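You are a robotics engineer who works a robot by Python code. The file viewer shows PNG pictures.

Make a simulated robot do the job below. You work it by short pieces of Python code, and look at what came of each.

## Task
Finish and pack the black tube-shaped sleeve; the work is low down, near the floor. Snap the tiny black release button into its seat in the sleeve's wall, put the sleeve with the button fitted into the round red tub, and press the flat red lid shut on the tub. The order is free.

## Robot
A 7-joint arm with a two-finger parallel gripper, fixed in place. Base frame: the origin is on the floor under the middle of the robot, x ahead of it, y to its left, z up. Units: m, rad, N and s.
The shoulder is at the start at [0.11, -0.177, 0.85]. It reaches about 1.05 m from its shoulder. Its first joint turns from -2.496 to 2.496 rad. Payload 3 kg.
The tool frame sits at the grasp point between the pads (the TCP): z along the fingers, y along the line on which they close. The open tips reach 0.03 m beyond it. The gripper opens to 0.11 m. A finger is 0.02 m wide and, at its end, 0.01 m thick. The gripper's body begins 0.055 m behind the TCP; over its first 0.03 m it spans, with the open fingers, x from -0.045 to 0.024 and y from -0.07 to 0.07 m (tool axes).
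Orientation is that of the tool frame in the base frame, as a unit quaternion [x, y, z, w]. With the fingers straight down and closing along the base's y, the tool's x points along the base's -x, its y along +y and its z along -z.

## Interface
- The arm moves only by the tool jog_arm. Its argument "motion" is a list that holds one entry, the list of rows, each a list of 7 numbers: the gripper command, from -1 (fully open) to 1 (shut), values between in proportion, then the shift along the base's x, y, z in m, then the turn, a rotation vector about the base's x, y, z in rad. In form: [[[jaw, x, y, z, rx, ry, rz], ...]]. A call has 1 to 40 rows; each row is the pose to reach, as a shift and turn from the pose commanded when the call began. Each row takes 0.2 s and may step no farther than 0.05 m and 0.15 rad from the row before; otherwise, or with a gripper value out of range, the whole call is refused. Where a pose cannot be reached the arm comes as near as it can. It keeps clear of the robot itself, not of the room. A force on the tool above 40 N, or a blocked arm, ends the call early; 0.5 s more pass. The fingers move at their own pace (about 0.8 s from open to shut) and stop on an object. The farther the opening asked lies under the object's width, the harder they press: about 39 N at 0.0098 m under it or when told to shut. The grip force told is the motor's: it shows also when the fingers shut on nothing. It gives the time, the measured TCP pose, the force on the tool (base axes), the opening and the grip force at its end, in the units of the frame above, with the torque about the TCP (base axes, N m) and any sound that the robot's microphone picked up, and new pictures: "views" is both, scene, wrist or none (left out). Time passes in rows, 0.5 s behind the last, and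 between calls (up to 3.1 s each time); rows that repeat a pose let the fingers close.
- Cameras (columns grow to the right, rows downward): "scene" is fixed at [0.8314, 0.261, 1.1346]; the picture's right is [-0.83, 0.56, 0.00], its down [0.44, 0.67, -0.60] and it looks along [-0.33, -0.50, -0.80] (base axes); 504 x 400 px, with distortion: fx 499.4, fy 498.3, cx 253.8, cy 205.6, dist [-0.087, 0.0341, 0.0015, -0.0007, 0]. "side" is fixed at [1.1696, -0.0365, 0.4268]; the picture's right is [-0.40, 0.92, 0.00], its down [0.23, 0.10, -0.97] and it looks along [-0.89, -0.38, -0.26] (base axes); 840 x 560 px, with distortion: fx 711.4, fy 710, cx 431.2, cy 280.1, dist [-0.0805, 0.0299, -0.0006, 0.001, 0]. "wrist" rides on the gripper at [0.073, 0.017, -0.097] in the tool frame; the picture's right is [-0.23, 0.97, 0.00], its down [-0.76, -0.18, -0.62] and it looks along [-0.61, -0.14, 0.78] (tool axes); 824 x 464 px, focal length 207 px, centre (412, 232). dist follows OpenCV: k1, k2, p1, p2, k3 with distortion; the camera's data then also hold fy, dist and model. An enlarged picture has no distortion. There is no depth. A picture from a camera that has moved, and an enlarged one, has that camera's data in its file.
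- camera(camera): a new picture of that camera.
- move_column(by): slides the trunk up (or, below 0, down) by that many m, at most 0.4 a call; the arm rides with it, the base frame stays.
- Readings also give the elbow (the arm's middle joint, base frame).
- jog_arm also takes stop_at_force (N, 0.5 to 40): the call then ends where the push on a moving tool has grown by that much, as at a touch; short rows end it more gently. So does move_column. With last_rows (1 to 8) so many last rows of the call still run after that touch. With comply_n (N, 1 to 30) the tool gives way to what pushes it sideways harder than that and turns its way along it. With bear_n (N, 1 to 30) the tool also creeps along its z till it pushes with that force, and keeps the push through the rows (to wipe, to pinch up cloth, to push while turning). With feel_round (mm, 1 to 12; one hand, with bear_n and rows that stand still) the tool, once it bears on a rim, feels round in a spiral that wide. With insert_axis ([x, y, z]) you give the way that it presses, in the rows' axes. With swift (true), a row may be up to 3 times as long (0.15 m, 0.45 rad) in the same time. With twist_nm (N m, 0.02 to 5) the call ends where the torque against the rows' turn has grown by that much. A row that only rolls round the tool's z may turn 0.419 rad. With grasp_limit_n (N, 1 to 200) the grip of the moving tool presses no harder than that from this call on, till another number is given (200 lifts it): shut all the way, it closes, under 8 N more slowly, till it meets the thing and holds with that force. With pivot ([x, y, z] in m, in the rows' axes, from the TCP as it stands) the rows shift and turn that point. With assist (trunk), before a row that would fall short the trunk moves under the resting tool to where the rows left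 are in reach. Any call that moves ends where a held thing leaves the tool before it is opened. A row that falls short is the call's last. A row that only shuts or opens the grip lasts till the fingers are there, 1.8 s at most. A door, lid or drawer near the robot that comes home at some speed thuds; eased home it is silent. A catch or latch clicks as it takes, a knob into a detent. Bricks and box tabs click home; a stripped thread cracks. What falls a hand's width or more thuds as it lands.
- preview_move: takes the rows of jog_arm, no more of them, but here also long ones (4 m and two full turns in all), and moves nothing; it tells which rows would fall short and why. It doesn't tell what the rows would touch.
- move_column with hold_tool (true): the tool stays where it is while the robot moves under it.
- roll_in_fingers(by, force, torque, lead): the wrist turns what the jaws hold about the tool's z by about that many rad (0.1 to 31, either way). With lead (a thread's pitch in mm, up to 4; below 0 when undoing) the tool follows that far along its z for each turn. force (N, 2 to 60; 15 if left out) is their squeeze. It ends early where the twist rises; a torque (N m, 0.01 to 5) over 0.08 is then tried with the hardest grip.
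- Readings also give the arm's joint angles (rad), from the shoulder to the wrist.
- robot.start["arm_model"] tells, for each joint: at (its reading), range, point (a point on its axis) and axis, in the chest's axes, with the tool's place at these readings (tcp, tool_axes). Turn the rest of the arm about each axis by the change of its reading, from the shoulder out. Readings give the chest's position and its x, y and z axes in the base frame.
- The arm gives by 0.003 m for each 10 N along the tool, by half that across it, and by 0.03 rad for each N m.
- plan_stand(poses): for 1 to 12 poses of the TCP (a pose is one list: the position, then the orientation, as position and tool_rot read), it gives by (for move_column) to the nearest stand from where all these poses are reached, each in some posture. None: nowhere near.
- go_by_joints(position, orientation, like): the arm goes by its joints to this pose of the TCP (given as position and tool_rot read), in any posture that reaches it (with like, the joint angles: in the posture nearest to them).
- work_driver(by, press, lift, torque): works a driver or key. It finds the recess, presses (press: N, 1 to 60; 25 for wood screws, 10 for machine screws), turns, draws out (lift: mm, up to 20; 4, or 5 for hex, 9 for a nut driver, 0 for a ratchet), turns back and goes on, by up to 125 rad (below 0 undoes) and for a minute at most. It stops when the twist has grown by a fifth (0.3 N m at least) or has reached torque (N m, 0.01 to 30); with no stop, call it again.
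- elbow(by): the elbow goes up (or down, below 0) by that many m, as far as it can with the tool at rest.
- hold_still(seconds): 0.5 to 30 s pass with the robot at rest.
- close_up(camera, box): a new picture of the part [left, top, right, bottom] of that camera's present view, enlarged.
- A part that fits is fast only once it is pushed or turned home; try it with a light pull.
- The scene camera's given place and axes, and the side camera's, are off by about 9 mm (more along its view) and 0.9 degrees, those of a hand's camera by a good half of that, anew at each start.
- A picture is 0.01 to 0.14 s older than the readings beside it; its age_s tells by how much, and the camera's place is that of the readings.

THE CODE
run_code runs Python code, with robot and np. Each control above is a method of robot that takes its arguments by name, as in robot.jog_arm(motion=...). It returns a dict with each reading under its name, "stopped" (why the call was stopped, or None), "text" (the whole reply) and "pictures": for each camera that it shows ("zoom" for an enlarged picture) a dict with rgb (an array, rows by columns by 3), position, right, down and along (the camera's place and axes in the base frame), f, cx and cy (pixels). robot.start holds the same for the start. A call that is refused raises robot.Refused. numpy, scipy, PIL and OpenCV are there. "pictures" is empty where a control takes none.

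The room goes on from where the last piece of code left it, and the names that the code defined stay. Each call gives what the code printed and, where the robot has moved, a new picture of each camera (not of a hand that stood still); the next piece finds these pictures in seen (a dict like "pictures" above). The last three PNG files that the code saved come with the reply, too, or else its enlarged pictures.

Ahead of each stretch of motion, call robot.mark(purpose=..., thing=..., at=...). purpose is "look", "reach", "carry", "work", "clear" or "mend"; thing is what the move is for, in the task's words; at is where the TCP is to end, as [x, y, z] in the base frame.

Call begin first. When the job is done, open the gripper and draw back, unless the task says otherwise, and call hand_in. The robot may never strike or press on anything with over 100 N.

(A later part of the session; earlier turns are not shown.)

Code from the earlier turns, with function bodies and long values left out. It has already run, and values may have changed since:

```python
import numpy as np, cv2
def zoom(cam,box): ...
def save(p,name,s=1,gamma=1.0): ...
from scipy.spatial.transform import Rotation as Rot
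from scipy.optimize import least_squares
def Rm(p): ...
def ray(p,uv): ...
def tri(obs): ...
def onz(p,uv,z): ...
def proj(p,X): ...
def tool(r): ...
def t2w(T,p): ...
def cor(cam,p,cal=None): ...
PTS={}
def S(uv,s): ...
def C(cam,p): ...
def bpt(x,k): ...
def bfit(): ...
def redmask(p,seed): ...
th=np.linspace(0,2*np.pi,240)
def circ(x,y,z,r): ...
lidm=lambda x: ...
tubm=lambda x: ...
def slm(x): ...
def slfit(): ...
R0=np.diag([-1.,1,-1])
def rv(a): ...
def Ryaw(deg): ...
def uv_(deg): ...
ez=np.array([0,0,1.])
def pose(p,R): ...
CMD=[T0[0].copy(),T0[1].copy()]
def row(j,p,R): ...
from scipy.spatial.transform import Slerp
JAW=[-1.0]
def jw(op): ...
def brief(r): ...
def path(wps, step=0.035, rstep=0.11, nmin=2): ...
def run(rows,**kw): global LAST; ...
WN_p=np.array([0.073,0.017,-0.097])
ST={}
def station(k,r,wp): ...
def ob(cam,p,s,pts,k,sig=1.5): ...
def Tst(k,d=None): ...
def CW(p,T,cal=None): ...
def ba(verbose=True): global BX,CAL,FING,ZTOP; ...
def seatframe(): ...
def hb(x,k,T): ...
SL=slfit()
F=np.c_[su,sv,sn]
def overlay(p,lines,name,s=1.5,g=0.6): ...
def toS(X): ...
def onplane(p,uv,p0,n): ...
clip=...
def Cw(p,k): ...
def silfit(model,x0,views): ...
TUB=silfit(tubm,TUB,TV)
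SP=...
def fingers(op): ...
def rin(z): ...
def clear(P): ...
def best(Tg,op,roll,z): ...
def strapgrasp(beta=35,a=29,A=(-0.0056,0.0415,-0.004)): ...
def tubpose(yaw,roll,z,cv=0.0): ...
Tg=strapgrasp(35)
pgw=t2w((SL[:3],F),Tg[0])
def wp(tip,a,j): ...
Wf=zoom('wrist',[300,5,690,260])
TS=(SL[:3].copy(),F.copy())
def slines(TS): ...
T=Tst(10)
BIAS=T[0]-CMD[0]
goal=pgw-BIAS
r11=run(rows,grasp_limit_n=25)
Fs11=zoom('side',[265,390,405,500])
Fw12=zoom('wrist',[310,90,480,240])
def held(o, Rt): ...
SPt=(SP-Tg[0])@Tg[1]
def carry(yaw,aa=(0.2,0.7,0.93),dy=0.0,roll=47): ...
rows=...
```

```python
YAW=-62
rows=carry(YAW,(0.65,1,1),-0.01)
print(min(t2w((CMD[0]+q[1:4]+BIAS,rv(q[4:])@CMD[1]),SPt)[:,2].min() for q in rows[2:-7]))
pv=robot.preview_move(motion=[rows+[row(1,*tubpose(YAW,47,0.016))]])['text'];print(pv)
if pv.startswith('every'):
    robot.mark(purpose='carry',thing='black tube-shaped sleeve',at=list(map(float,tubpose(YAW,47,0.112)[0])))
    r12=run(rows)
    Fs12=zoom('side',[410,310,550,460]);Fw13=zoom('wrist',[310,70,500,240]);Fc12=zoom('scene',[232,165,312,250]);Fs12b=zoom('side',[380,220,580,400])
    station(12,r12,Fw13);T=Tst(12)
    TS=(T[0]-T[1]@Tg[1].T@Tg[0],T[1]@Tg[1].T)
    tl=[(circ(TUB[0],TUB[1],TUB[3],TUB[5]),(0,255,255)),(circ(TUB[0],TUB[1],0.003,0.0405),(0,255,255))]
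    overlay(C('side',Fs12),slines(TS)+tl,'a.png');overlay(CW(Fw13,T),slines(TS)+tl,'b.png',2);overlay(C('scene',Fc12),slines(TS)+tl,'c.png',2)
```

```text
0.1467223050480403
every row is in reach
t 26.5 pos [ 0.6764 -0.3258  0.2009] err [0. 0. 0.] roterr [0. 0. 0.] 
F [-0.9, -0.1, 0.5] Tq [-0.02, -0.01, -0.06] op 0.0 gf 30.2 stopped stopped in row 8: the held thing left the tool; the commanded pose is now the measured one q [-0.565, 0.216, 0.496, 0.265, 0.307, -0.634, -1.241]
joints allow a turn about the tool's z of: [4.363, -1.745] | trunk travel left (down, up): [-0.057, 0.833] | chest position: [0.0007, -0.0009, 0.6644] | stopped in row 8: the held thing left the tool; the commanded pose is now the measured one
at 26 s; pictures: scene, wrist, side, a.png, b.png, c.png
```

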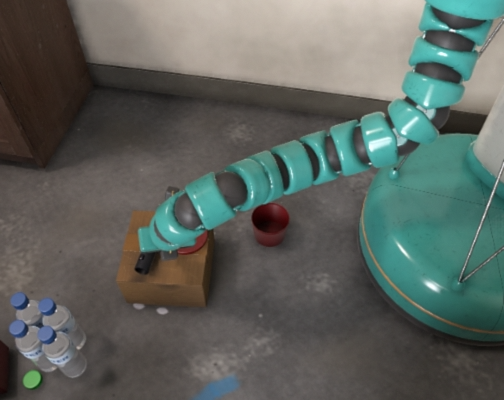

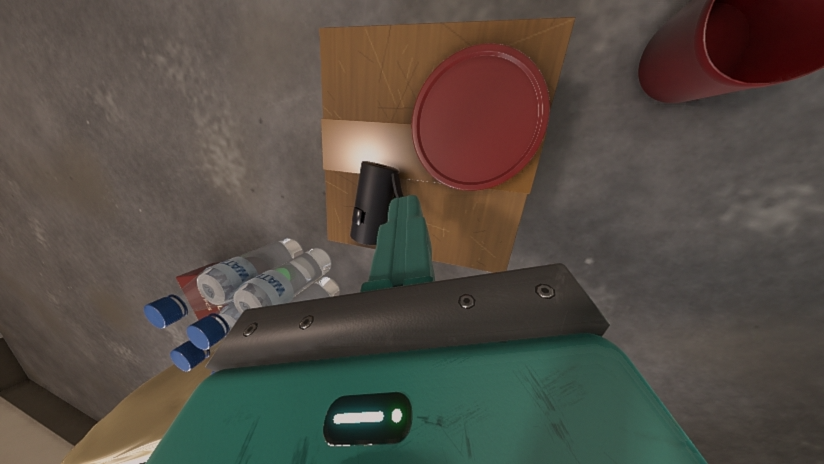

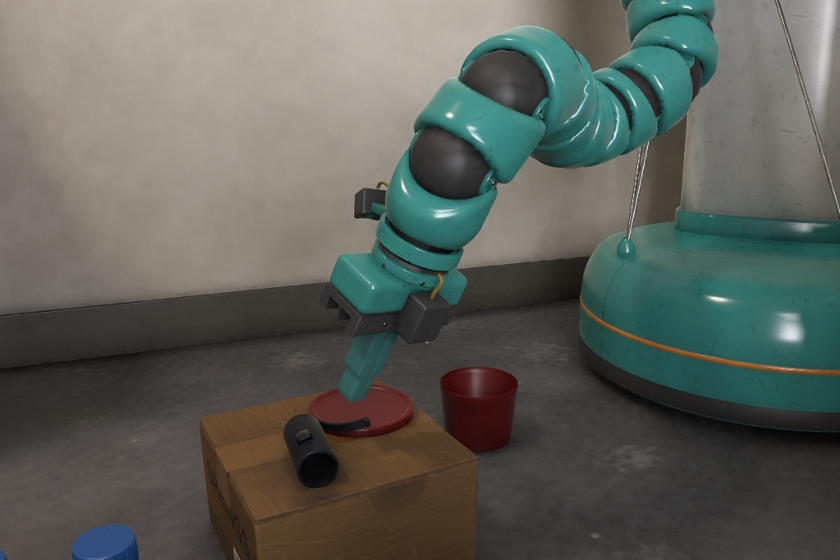

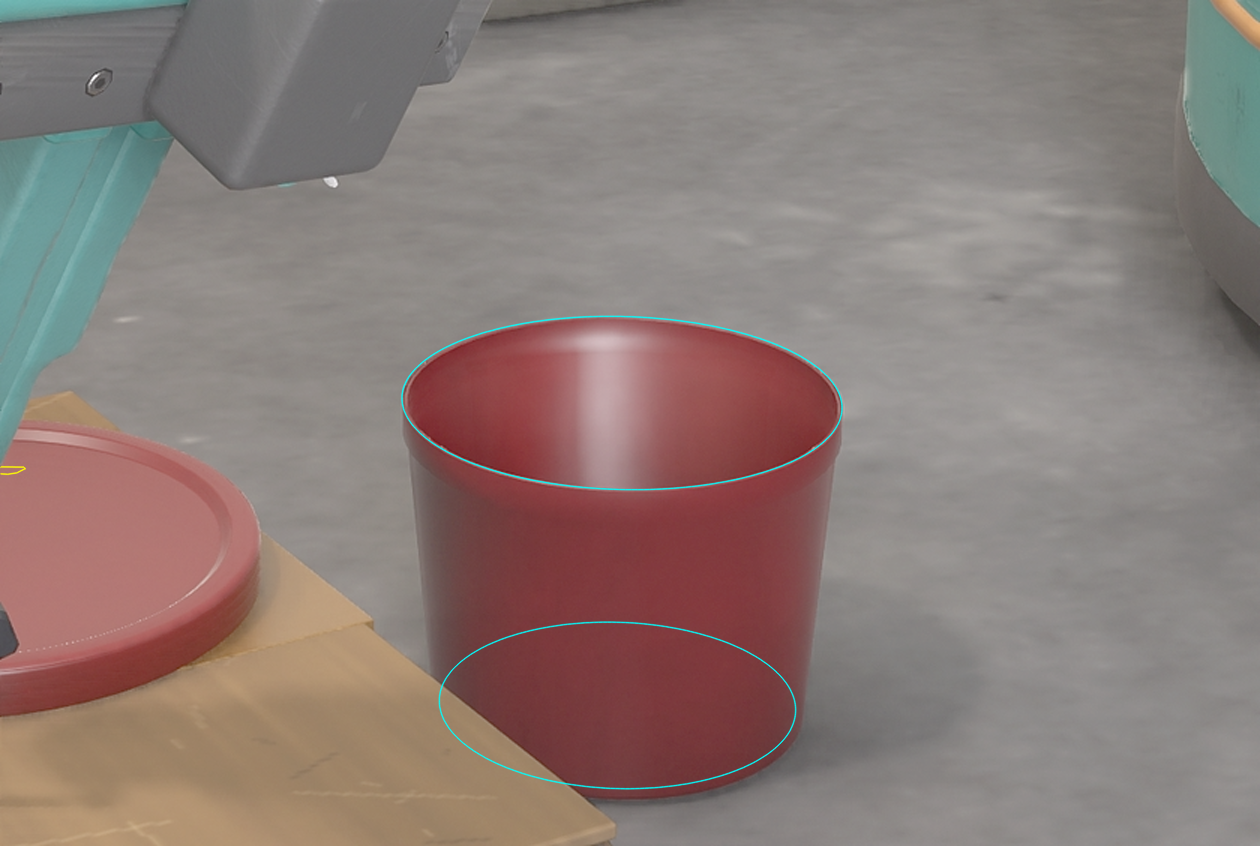

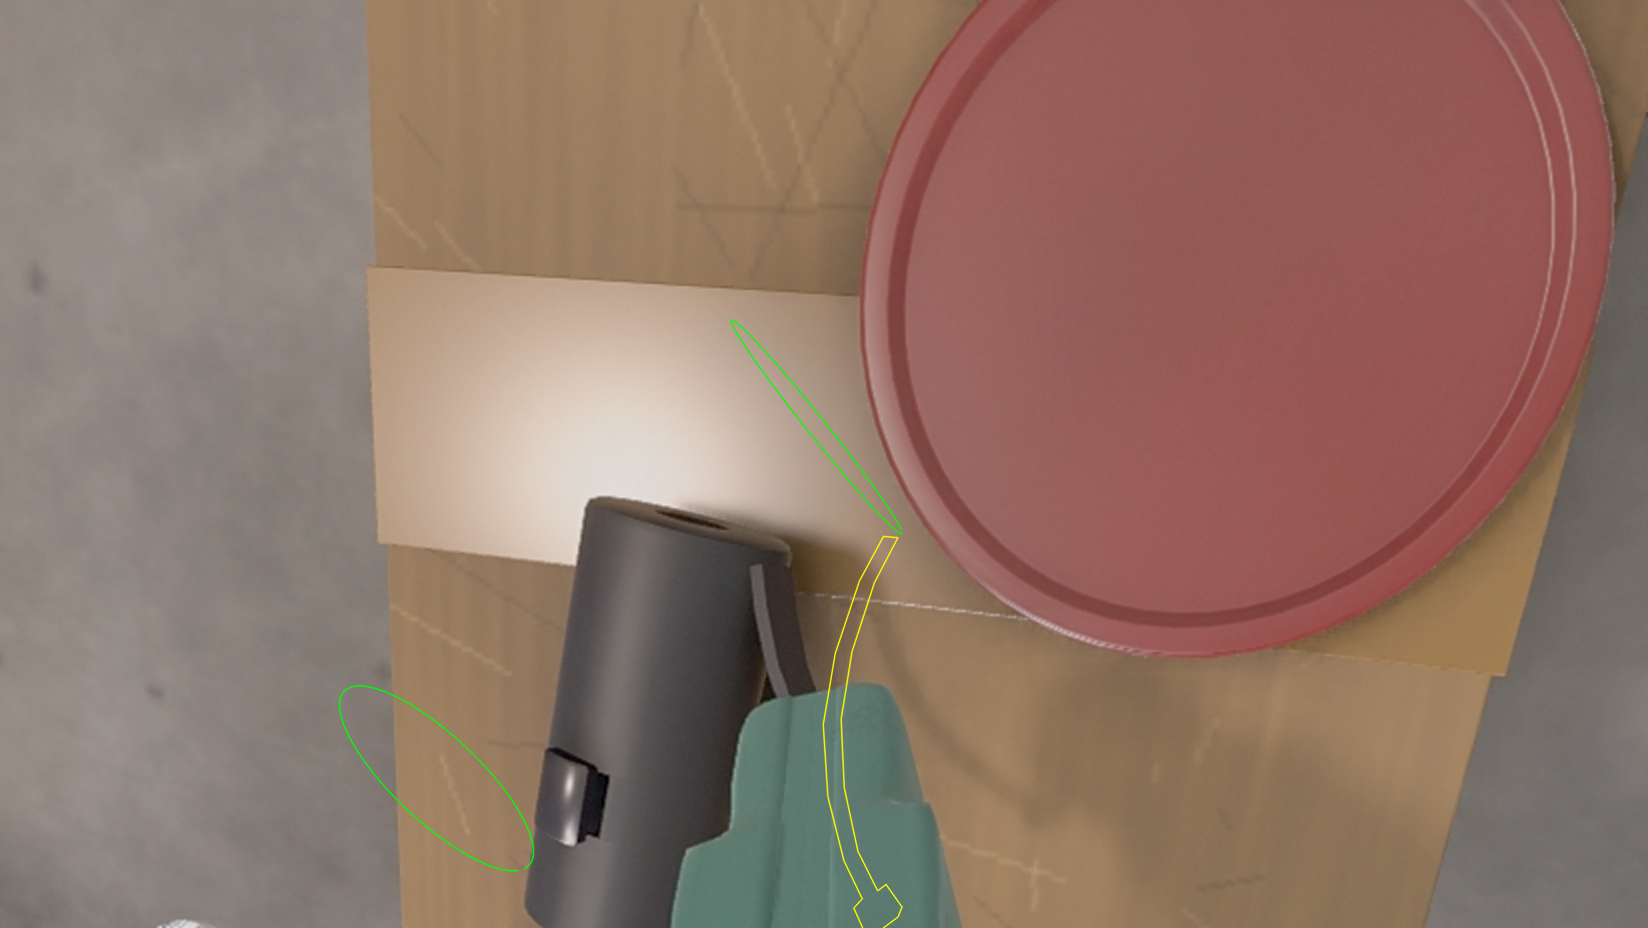

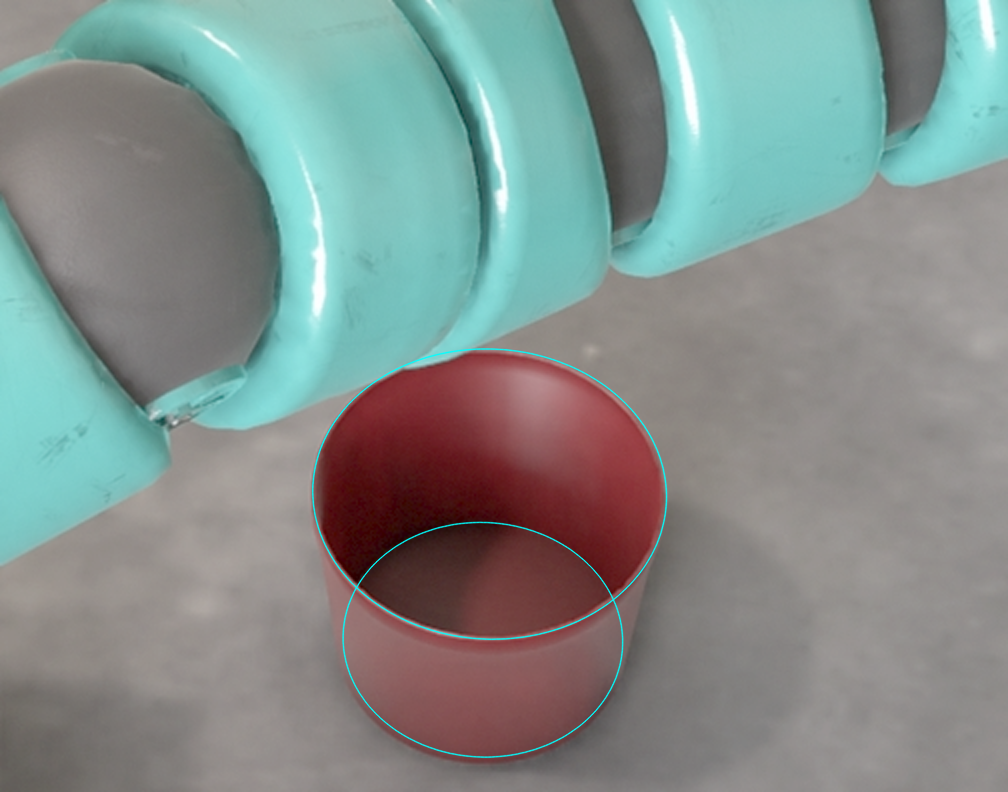

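```python
rr=robot.camera(camera='side');print(rr['text'],rr.get('t'))
Gs=zoom('side',[265,385,425,505]);Gw=zoom('wrist',[310,110,560,280]);Gc=zoom('scene',[115,225,200,295])
save(Gs,'a.png',1.5,0.6);save(Gw,'b.png',2,0.6);save(Gc,'c.png',2,0.6)
```

```text
taken None
at 26 s; pictures: a.png, b.png, c.png
```

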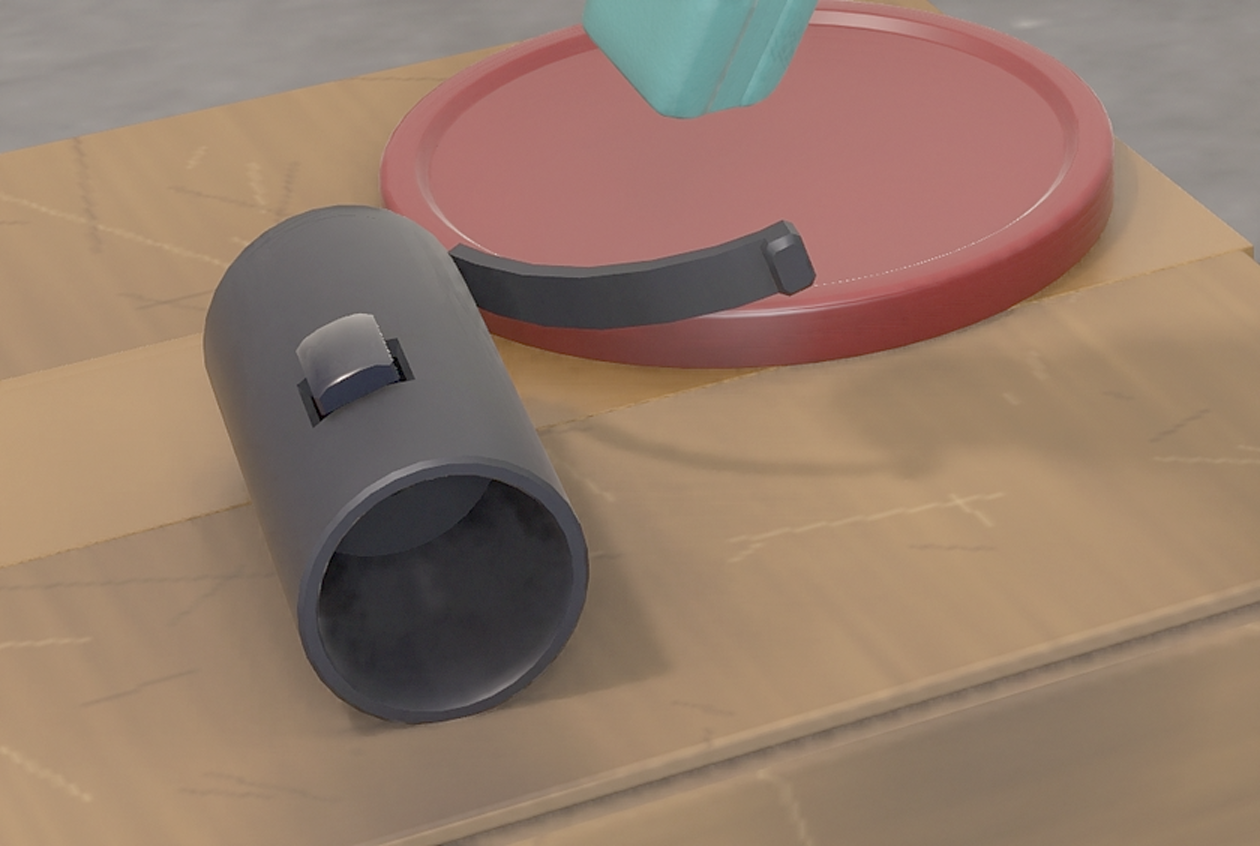

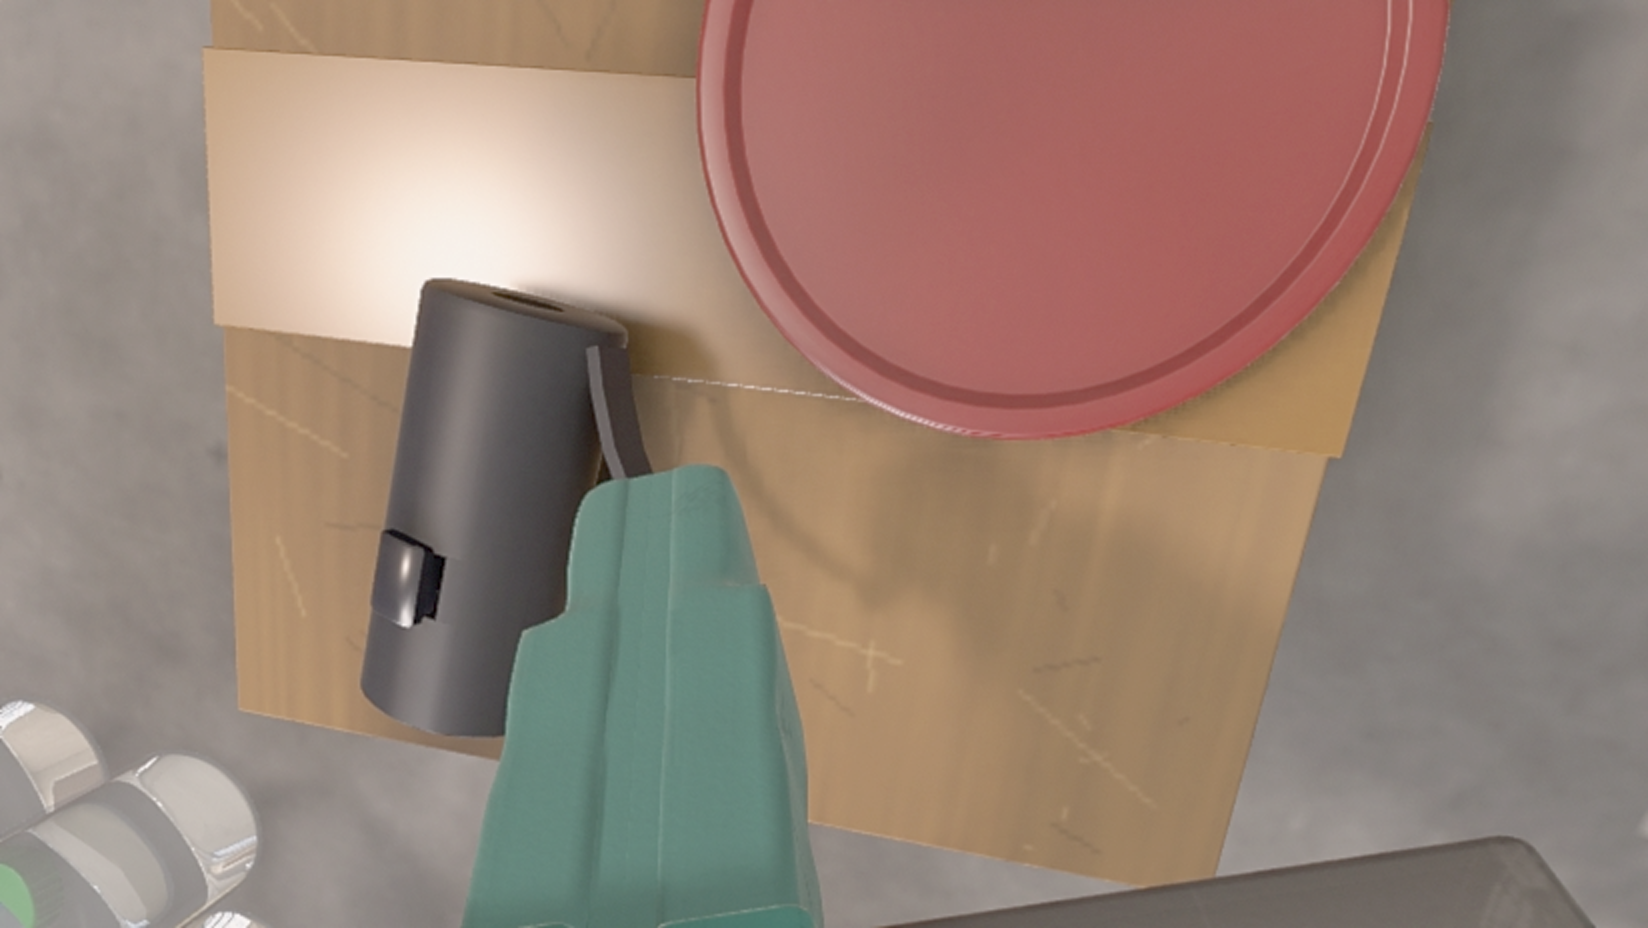

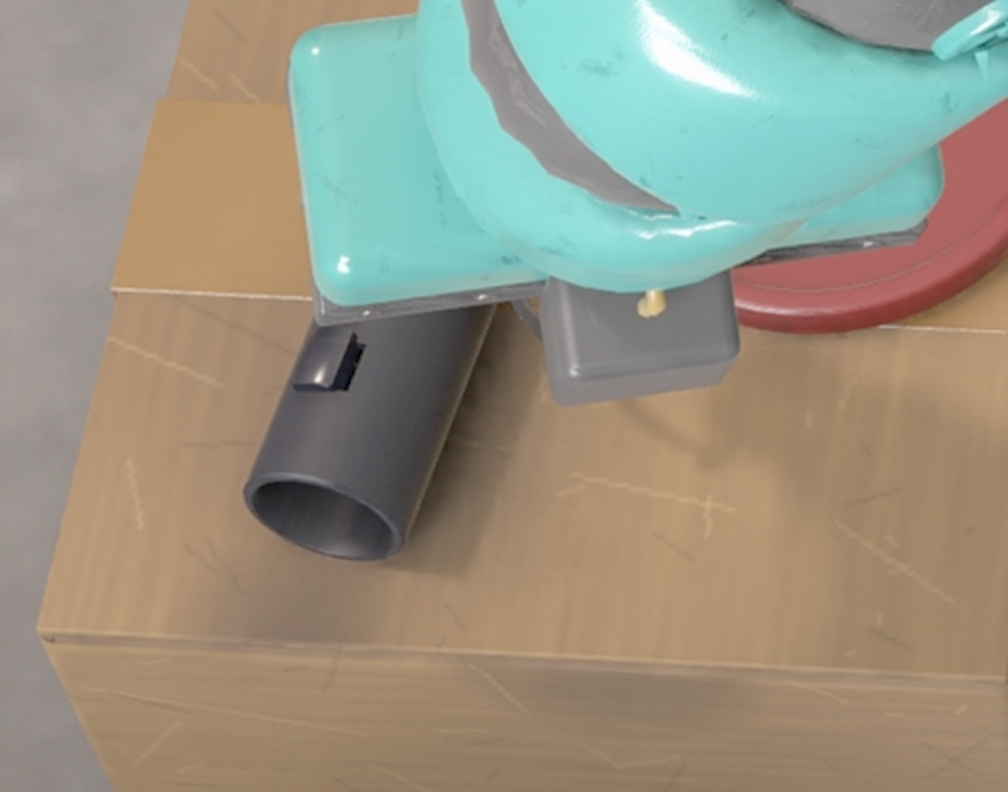

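```python
ob('wrist',Gw,2,dict(tFL=(203,46),tNL=(214,324),bNL=(239,710),tNR=(1340,458)),12,1);ba(False);T=Tst(12);print(T[0],T[0]-CMD[0],ST[12]['d'])
def hulld(q0,pts):
    h=cv2.convexHull(q0.astype(np.float32),returnPoints=False)[:,0];q=q0[h]
    e=np.roll(q,-1,0)-q;k=np.linalg.norm(e,axis=1)>1e-6;q=q[k];e=e[k];n=np.c_[e[:,1],-e[:,0]];n/=np.linalg.norm(n,axis=1)[:,None]
    return [((uv-q)*n).sum(1).max() for uv in pts]
CYL=np.concatenate([np.c_[k*0.0352+0*th,0.01685*np.cos(th),0.01685*np.sin(th)] for k in(-1,1)])
SEAT={i:toS(PTS['s%d'%i]) for i in(1,2,3,4)}
def fitS(TS0,sil,pts):
    def mk(x): return TS0[0]+x[:3],rv(x[3:])@TS0[1]
    def f(x):
        Ts_=mk(x);r=[]
        for p,sc,uvs in sil:r+=hulld(proj(p,t2w(Ts_,CYL)),[S(u,sc) for u in uvs])
        for p,sc,uv,X in pts:r+=list(proj(p,t2w(Ts_,X))[0]-S(uv,sc))
        return np.array(r)
    o=least_squares(f,np.zeros(6),x_scale=[.001]*3+[.02]*3,diff_step=None);print(o.fun.round(0));Ts_=mk(o.x)
    print(Ts_[0],'yaw,pitch,roll',Rot.from_matrix(Ts_[1]).as_euler('ZYX',degrees=True));return Ts_
gs,gw,gc=C('side',Gs),CW(Gw,T),C('scene',Gc)
TS=fitS((SL[:3],F@rv([0.5,0,0])),[(gs,1.5,[(204,335),(230,265),(290,217),(350,205),(420,225),(510,380),(589,565),(555,660),(480,712),(410,723),(340,695),(300,622),(250,490)]),
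(gw,2,[(423,287),(390,490),(361,685),(400,723),(470,736),(440,278)]),(gc,2,[(244,495),(280,538),(360,559),(403,545),(450,425),(275,420)])],
[(gs,1.5,(297,384),SEAT[1]),(gs,1.5,(397,338),SEAT[2]),(gs,1.5,(416,378),SEAT[3]),(gs,1.5,(313,429),SEAT[4]),(gs,1.5,(459,243),[-0.0338,0.0184,0.0037]),(gs,1.5,(784,219),[-0.0027,0.0551,0.0038]),(gw,2,(598,346),[-0.0338,0.0184,0.0037])])
overlay(gs,slines(TS),'a.png')
roll0=Rot.from_matrix(TS[1]).as_euler('ZYX',degrees=True)[2]
def tubegrasp(theta,d,u):
    R=rv([-np.radians(roll0+theta),0,0])@R0;return np.array([u,0,0])-R[:,2]*(0.03-d),R
def strapgap(Tg,op):
    cl2=np.concatenate([np.linspace(SP[96+i],SP[97+i],6) for i in range(len(SP)-97) if i!=19]);q=(cl2-Tg[0])@Tg[1]
    dx=np.maximum(np.abs(q[:,0])-0.0102,0);dy=np.maximum(np.maximum(np.abs(q[:,1])-op/2-0.0145,op/2-np.abs(q[:,1])),0);return np.hypot(dx,dy).min()
for theta,d in((12,0.008),(15,0.007),(18,0.006),(20,0.005)):
  for u in(0.010,0.013):
    Tg=tubegrasp(theta,d,u);Gw_=t2w(TS,t2w(Tg,fingers(0.040)))
    print(theta,d,u,'box',round((Gw_[:,2].min()-0.1195)*1000,1),'strap',round(strapgap(Tg,0.04)*1000,1),[(roll,best(Tg,0.038,roll,0.02).tolist()) for roll in(35,38,41,44)])
```

```text
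[ 0.677  -0.3256  0.2009] [0.0006 0.0002 0.    ] [ 0.0006  0.0002  0.     -0.0004 -0.0017  0.0022]
[-1. -0.  0. -1. -0. -1. -1.  0.  0.  1.  0. -2. -0. -1. -0. -1.  1. -1.  2. -0.  2.  0. -0.  0. -2.  1.  1.  0.  1. -0.  1.  1. -1.  1.  1. -0. -1.
  0. -1.]
[ 0.7169 -0.3573  0.136 ] yaw,pitch,roll [44.0767 -0.2829 18.2573]
12 0.008 0.01 box 2.3 strap 2.9 [(35, [0.5, 0.5, 0.8, -1.0, -3.5]), (38, [0.4, 0.4, 0.5, -1.0, -1.5]), (41, [-1.2, -0.9, -1.2, -3.0, 1.5]), (44, [-1.8, -1.8, -1.8, -3.0, 4.5])]
12 0.008 0.013 box 2.3 strap 5.5 [(35, [-0.2, -0.2, 0.3, -2.0, -3.0]), (38, [-0.2, -0.2, 0.2, -2.0, -1.0]), (41, [-1.5, -1.5, -1.5, -4.0, 2.0]), (44, [-2.5, -2.3, -2.5, -3.0, 5.0])]
15 0.007 0.01 box 1.8 strap 2.3 [(35, [0.9, 1.1, 0.9, 0.0, -4.0]), (38, [1.3, 1.5, 1.3, 0.0, -2.5]), (41, [1.3, 1.3, 1.4, -1.0, -0.5]), (44, [-0.3, -0.2, -0.3, -2.0, 3.0])]
15 0.007 0.013 box 1.8 strap 4.9 [(35, [0.3, 0.5, 0.3, -1.0, -3.5]), (38, [0.7, 0.9, 0.7, -1.0, -2.0]), (41, [0.7, 0.7, 1.0, -2.0, 0.0]), (44, [-1.0, -0.7, -1.0, -2.0, 3.5])]
18 0.006 0.01 box 1.3 strap 1.6 [(35, [1.1, 1.1, 2.0, 0.0, -4.0]), (38, [1.6, 1.6, 1.8, 0.0, -3.0]), (41, [2.2, 2.3, 2.2, 0.0, -1.5]), (44, [2.0, 2.5, 2.0, 0.0, 0.5])]
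18 0.006 0.013 box 1.3 strap 4.5 [(35, [0.6, 0.6, 0.9, 0.0, -3.5]), (38, [1.0, 1.0, 1.3, -1.0, -2.5]), (41, [1.6, 1.6, 1.6, -1.0, -1.0]), (44, [1.5, 1.6, 1.5, -1.0, 1.0])]
20 0.005 0.01 box 1.3 strap 1.3 [(35, [1.1, 1.1, 2.5, 0.0, -4.0]), (38, [1.6, 1.6, 2.6, 0.0, -3.0]), (41, [2.3, 2.3, 2.9, 0.0, -1.5]), (44, [3.0, 3.0, 3.2, 0.0, 0.0])]
20 0.005 0.013 box 1.3 strap 3.7 [(35, [0.9, 1.1, 0.9, 0.0, -4.0]), (38, [1.5, 1.5, 1.5, 0.0, -2.5]), (41, [1.7, 1.9, 1.7, 0.0, -1.0]), (44, [2.1, 2.1, 2.1, -1.0, 0.0])]
at 26 s; pictures: a.png
```

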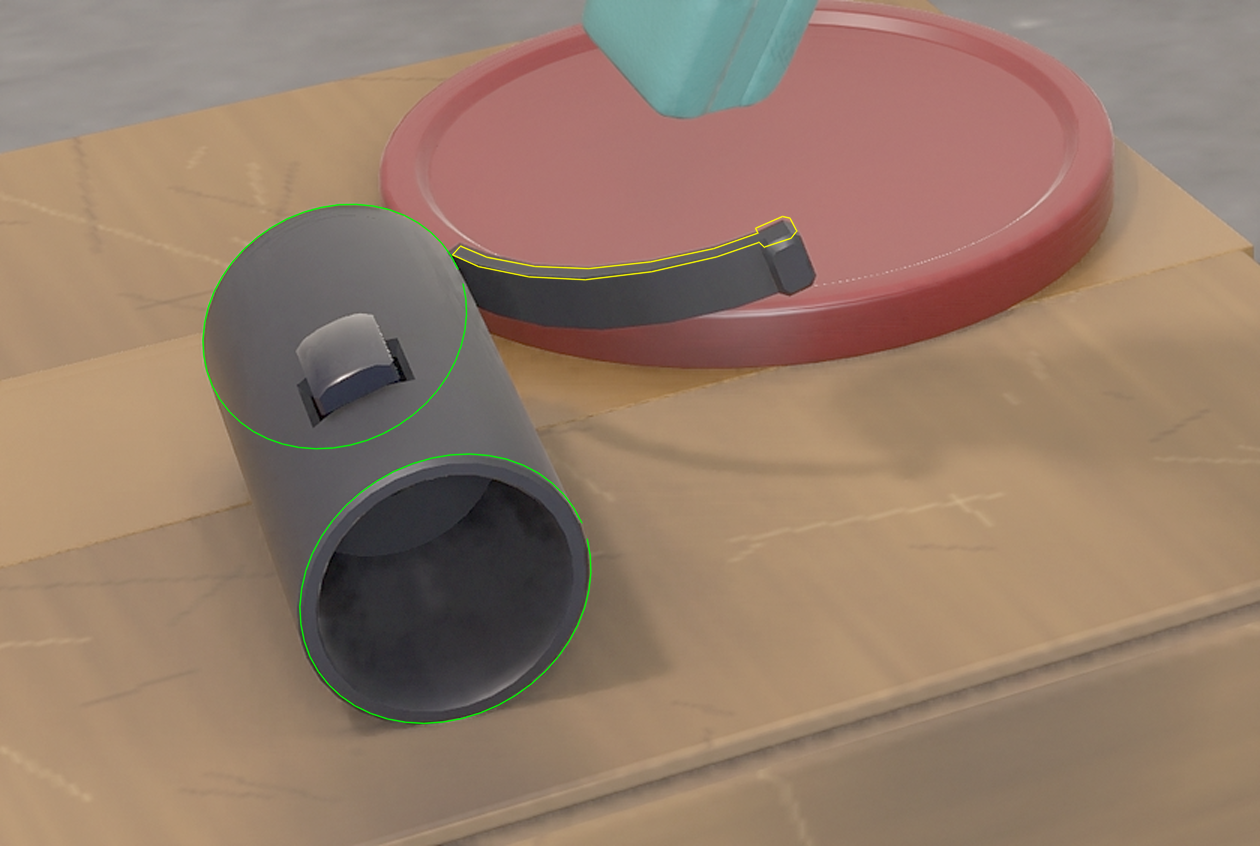

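```python
Tg=tubegrasp(18,0.006,0.011)
TS=(TS[0],Rot.from_euler('ZYX',[44.08,0,roll0],degrees=True).as_matrix())
pgw=t2w(TS,Tg[0]);Rgw=TS[1]@Tg[1]
CMD[0],CMD[1]=T[0].copy(),T[1].copy();BIAS=np.zeros(3)
j=jw(0.040)
goal=pgw-Rgw[:,2]*0.036
Rh=Slerp([0,1],Rot.from_matrix([CMD[1],Rgw]))
rows=path([((CMD[0]+goal)/2+0.009*ez,Rh(0.6).as_matrix(),j),(goal,Rgw,j)],step=0.015)
cl2=np.concatenate([np.linspace(SP[96+i],SP[97+i],6) for i in range(len(SP)-97) if i!=19]);clw=t2w(TS,cl2)
from scipy.spatial.distance import cdist
print([round(cdist(t2w((CMD[0]+q[1:4],rv(q[4:])@CMD[1]),fingers((1-q[0])*0.055)),clw).min()*1000) for q in rows],[round(cdist(t2w((CMD[0]+q[1:4],rv(q[4:])@CMD[1]),fingers(0)),clw).min()*1000) for q in rows])
print(robot.preview_move(motion=[rows])['text'])
for yaw in(44,0,-45):
    p,R=tubpose(yaw,42,0.02)
    print(yaw,robot.preview_move(motion=[rows+[row(1,pgw,Rgw),row(1,pgw+0.04*ez,Rgw),row(1,p+[0.12,0,0.15],R),row(1,p+0.095*ez,R),row(1,p,R)]])['text'],len(rows), robot.plan_stand(poses=[pose(p,R),pose(p+0.1*ez,R),pose(pgw+0.04*ez,Rgw),pose([0.6086,-0.3683,0.15],Ryaw(0))])['text'])
```

```text
[14, 13, 12, 11, 10, 7, 4, 4] [13, 13, 15, 18, 22, 18, 18, 19]
every row is in reach
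44 every row is in reach 8 by: 0.0
0 every row is in reach 8 by: 0.0
-45 every row is in reach 8 by: 0.0
at 26 s; pictures: scene, wrist, side
```

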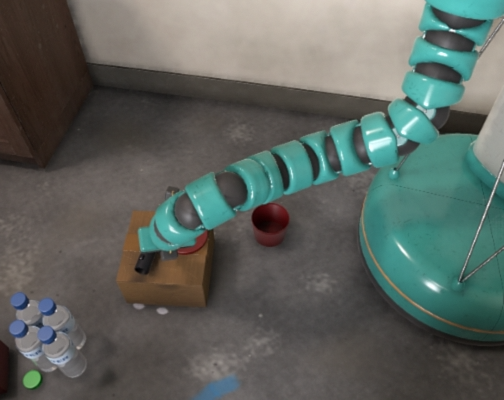

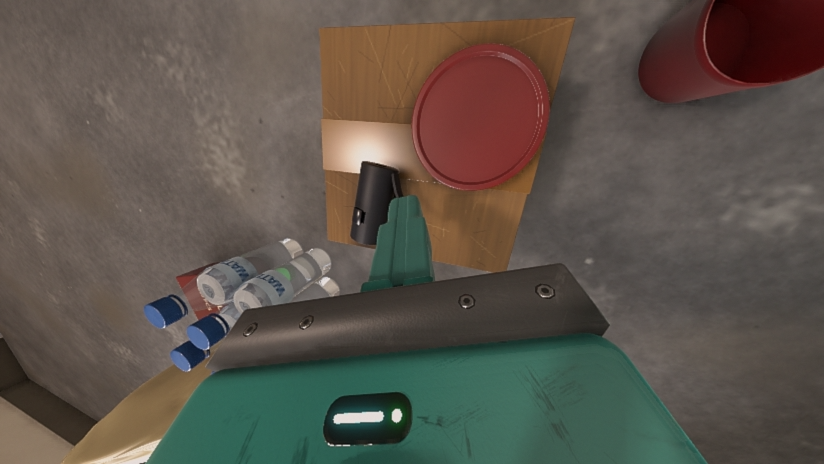

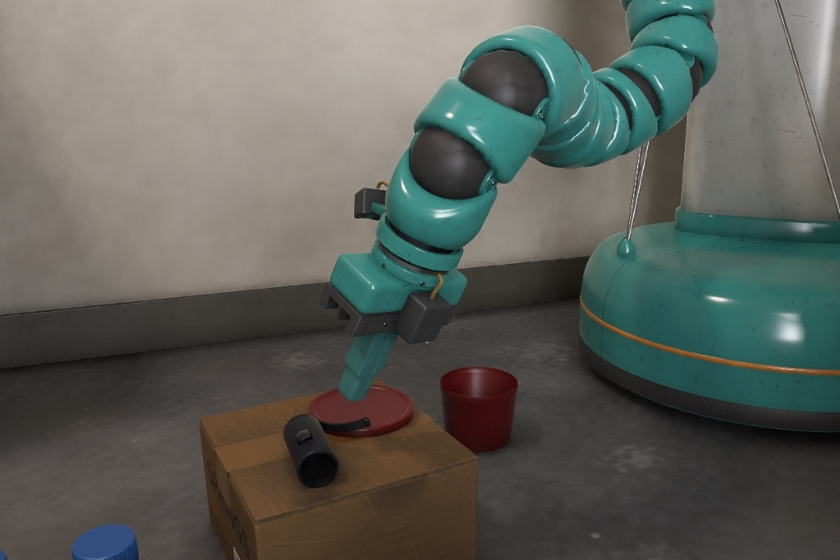

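```python
goal=pgw-Rgw[:,2]*0.044
rows=path([((CMD[0]+goal)/2+0.006*ez,Rh(0.6).as_matrix(),j),(goal,Rgw,j)],step=0.015)
print([round(cdist(t2w((CMD[0]+q[1:4],rv(q[4:])@CMD[1]),fingers((1-q[0])*0.055)),clw).min()*1000) for q in rows])
robot.mark(purpose='mend',thing='black tube-shaped sleeve',at=list(map(float,goal)))
r13=run(rows)
Hs=zoom('side',[265,385,425,505]);Hw=zoom('wrist',[290,70,670,250]);Hs2=zoom('side',[250,270,450,440])
station(13,r13,Hw)
save(Hs,'a.png',1.5,0.6);save(Hw,'b.png',2,0.6);save(Hs2,'c.png',1.5,0.8)
```

```text
[14, 13, 12, 12, 12, 11, 9, 9]
t 28.6 pos [ 0.7077 -0.3346  0.2012] err [-2.4904  0.0018  0.5668] roterr [ 0.0023  0.0001 -0.0013] 
F [-0.1, 1.0, 1.4] Tq [0.0, 0.01, -0.01] op 0.0397 gf 0.1 stopped None q [-0.365, 0.208, 0.476, 0.298, 0.557, -0.576, -0.796]
joints allow a turn about the tool's z of: [3.84, -2.094] | trunk travel left (down, up): [-0.057, 0.833] | chest position: [0.0007, -0.001, 0.6644]
at 29 s; pictures: scene, wrist, side, a.png, b.png, c.png
```

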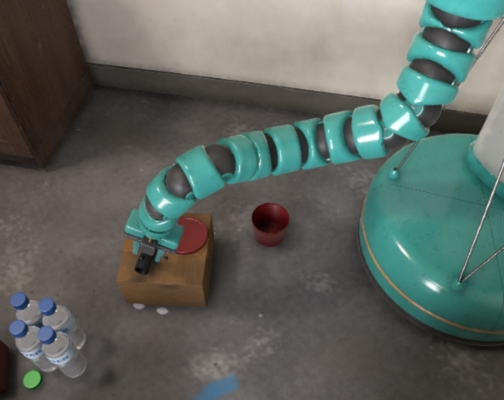

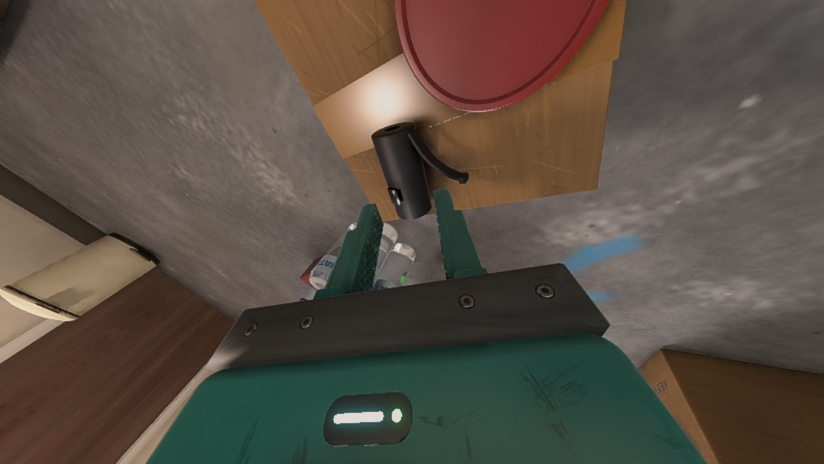

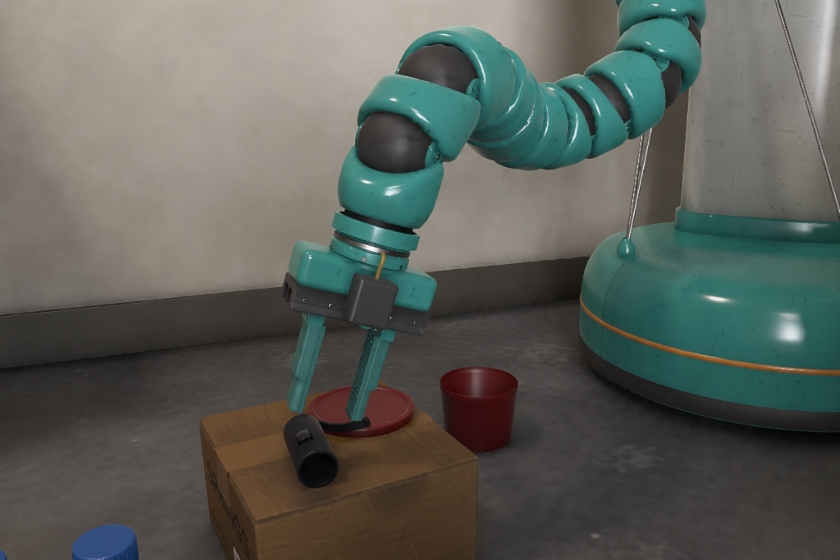

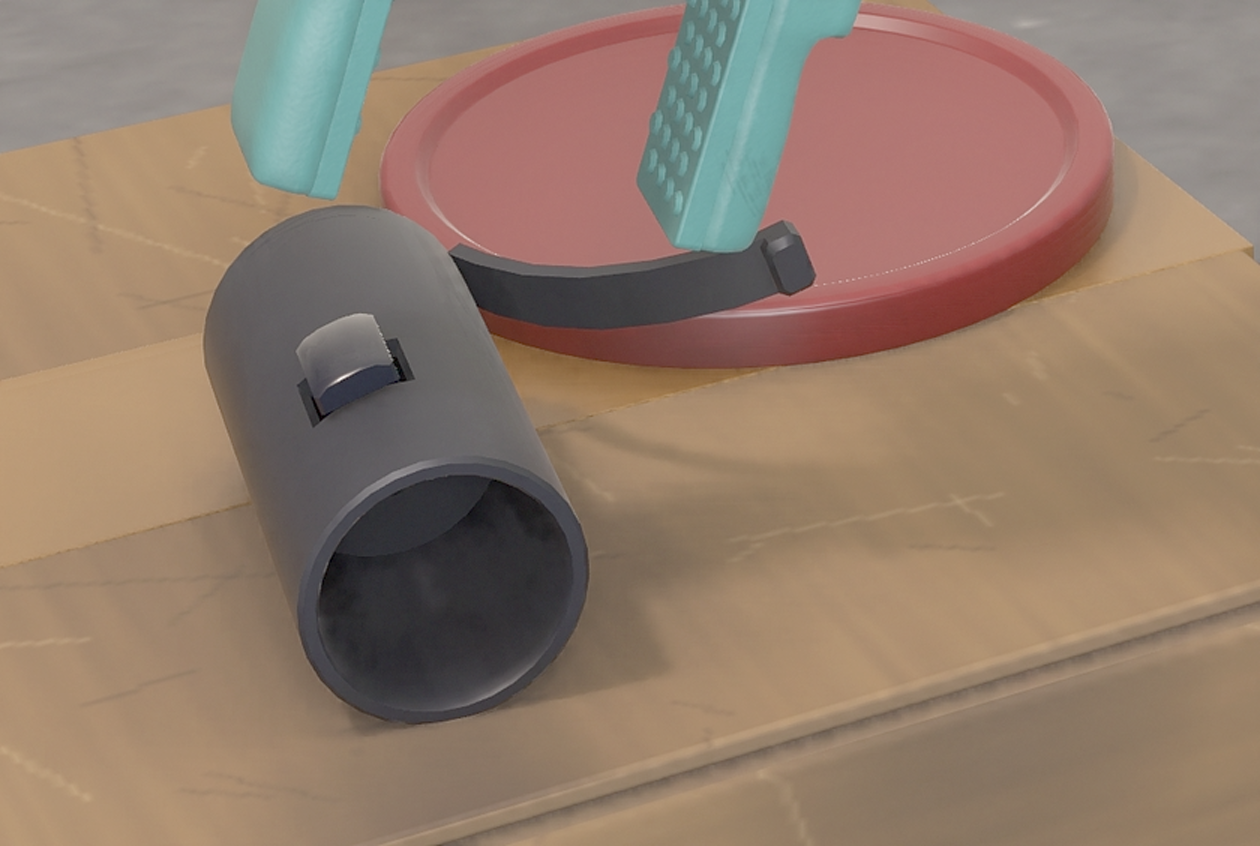

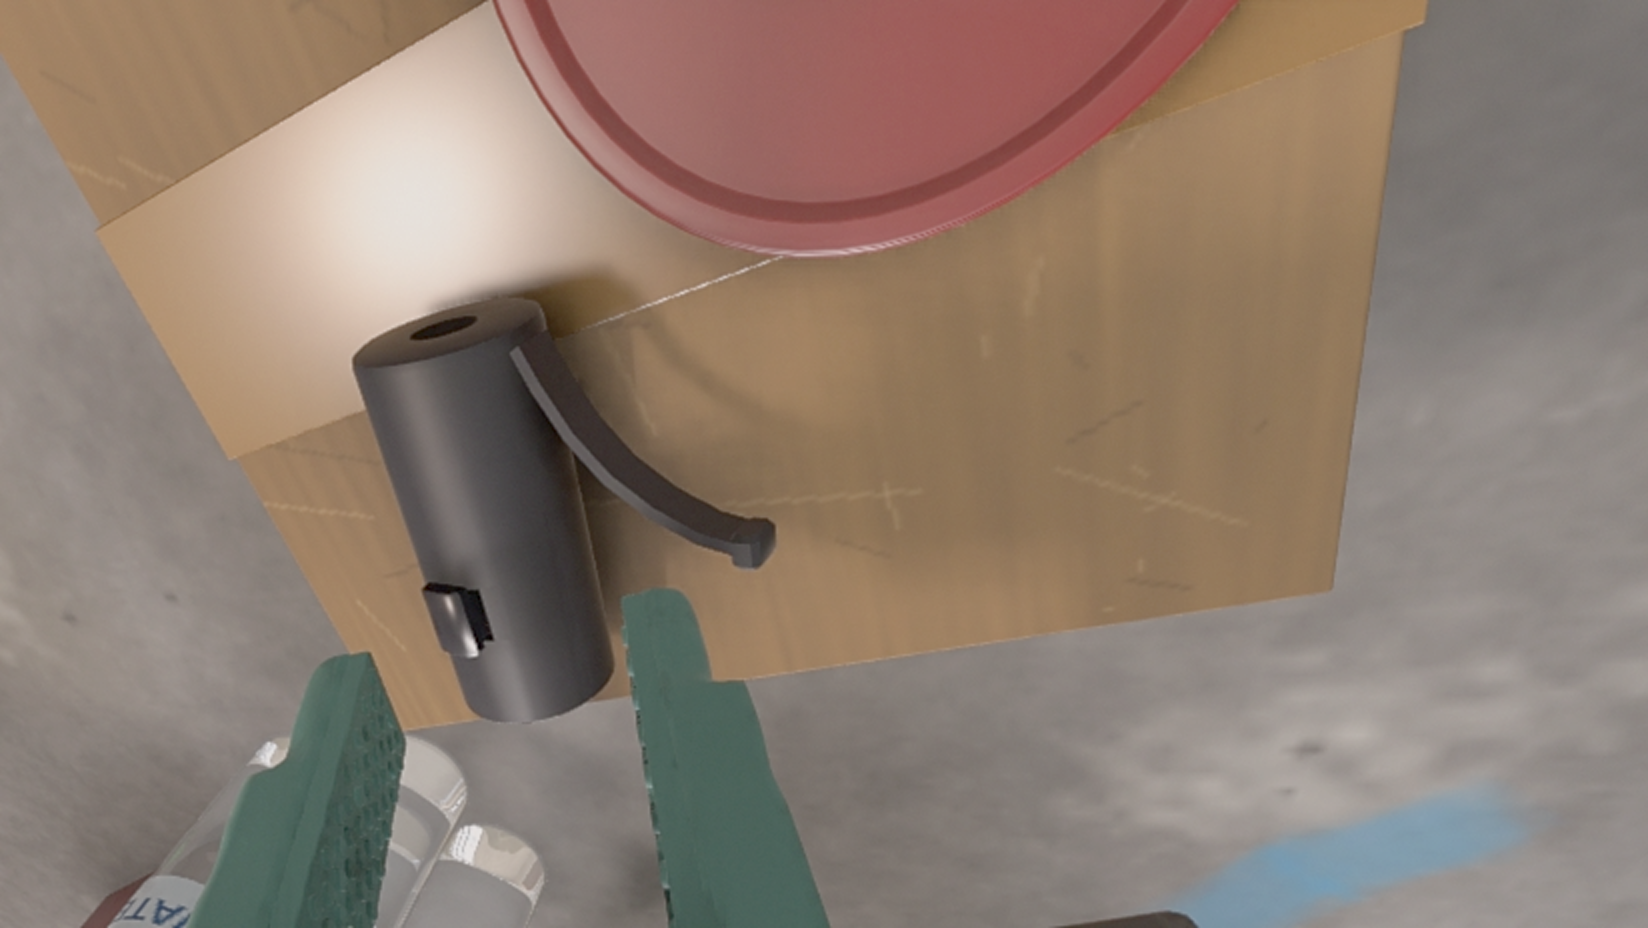

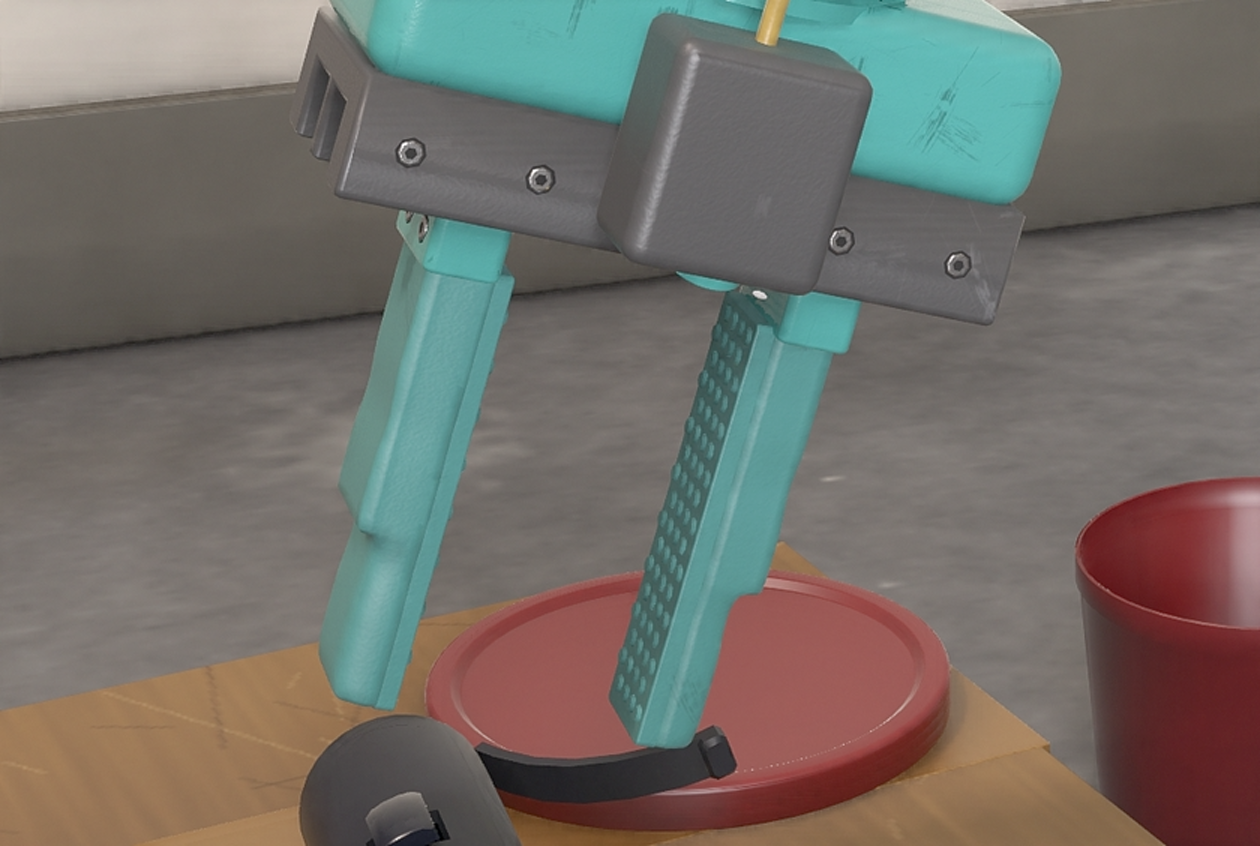

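```python
ob('wrist',Hw,2,dict(tFL=(96,231),tNL=(230,461),tNR=(1425,21),bNR=(1332,590)),13,1)
ob('side',Hs,1.5,{'tip--':(335,200),'tip-+':(671,246),'tip++':(636,179)},13,1)
ob('side',Hs2,1.5,{'Tb1':(410,152),'Tb3':(841,240),'Tb4':(958,264)},13,1)
ba(False);T=Tst(13);BIAS=T[0]-CMD[0];print(BIAS,Rot.from_matrix(T[1]@CMD[1].T).as_rotvec())
assert np.linalg.norm(BIAS)<0.004
goal=pgw-BIAS+0.0005*TS[1][:,0]
robot.mark(purpose='mend',thing='black tube-shaped sleeve',at=list(map(float,pgw)))
rows=path([(goal-Rgw[:,2]*0.036,CMD[1],j),(goal,CMD[1],j)],step=0.011)
r14=run(rows)
Hs=zoom('side',[265,385,425,505]);Hw=zoom('wrist',[330,120,530,250])
overlay(C('side',Hs),slines(TS),'a.png');overlay(CW(Hw,(CMD[0]+BIAS,T[1])),slines(TS),'b.png',2)
```

```text
[-0.0013 -0.0005  0.0007] [ 0.0007 -0.0013 -0.0005]
t 30.4 pos [ 0.7209 -0.3433  0.1584] err [-0.3718  0.1728  0.3626] roterr [ 0.0024 -0.0002 -0.0032] 
F [0.3, 0.7, -1.1] Tq [-0.01, -0.02, 0.0] op 0.0397 gf 0.0 stopped None q [-0.408, 0.229, 0.445, 0.229, 0.463, -0.511, -0.881]
joints allow a turn about the tool's z of: [4.189, -2.094] | trunk travel left (down, up): [-0.057, 0.833] | chest position: [0.0007, -0.001, 0.6644]
at 30 s; pictures: scene, wrist, side, a.png, b.png
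```

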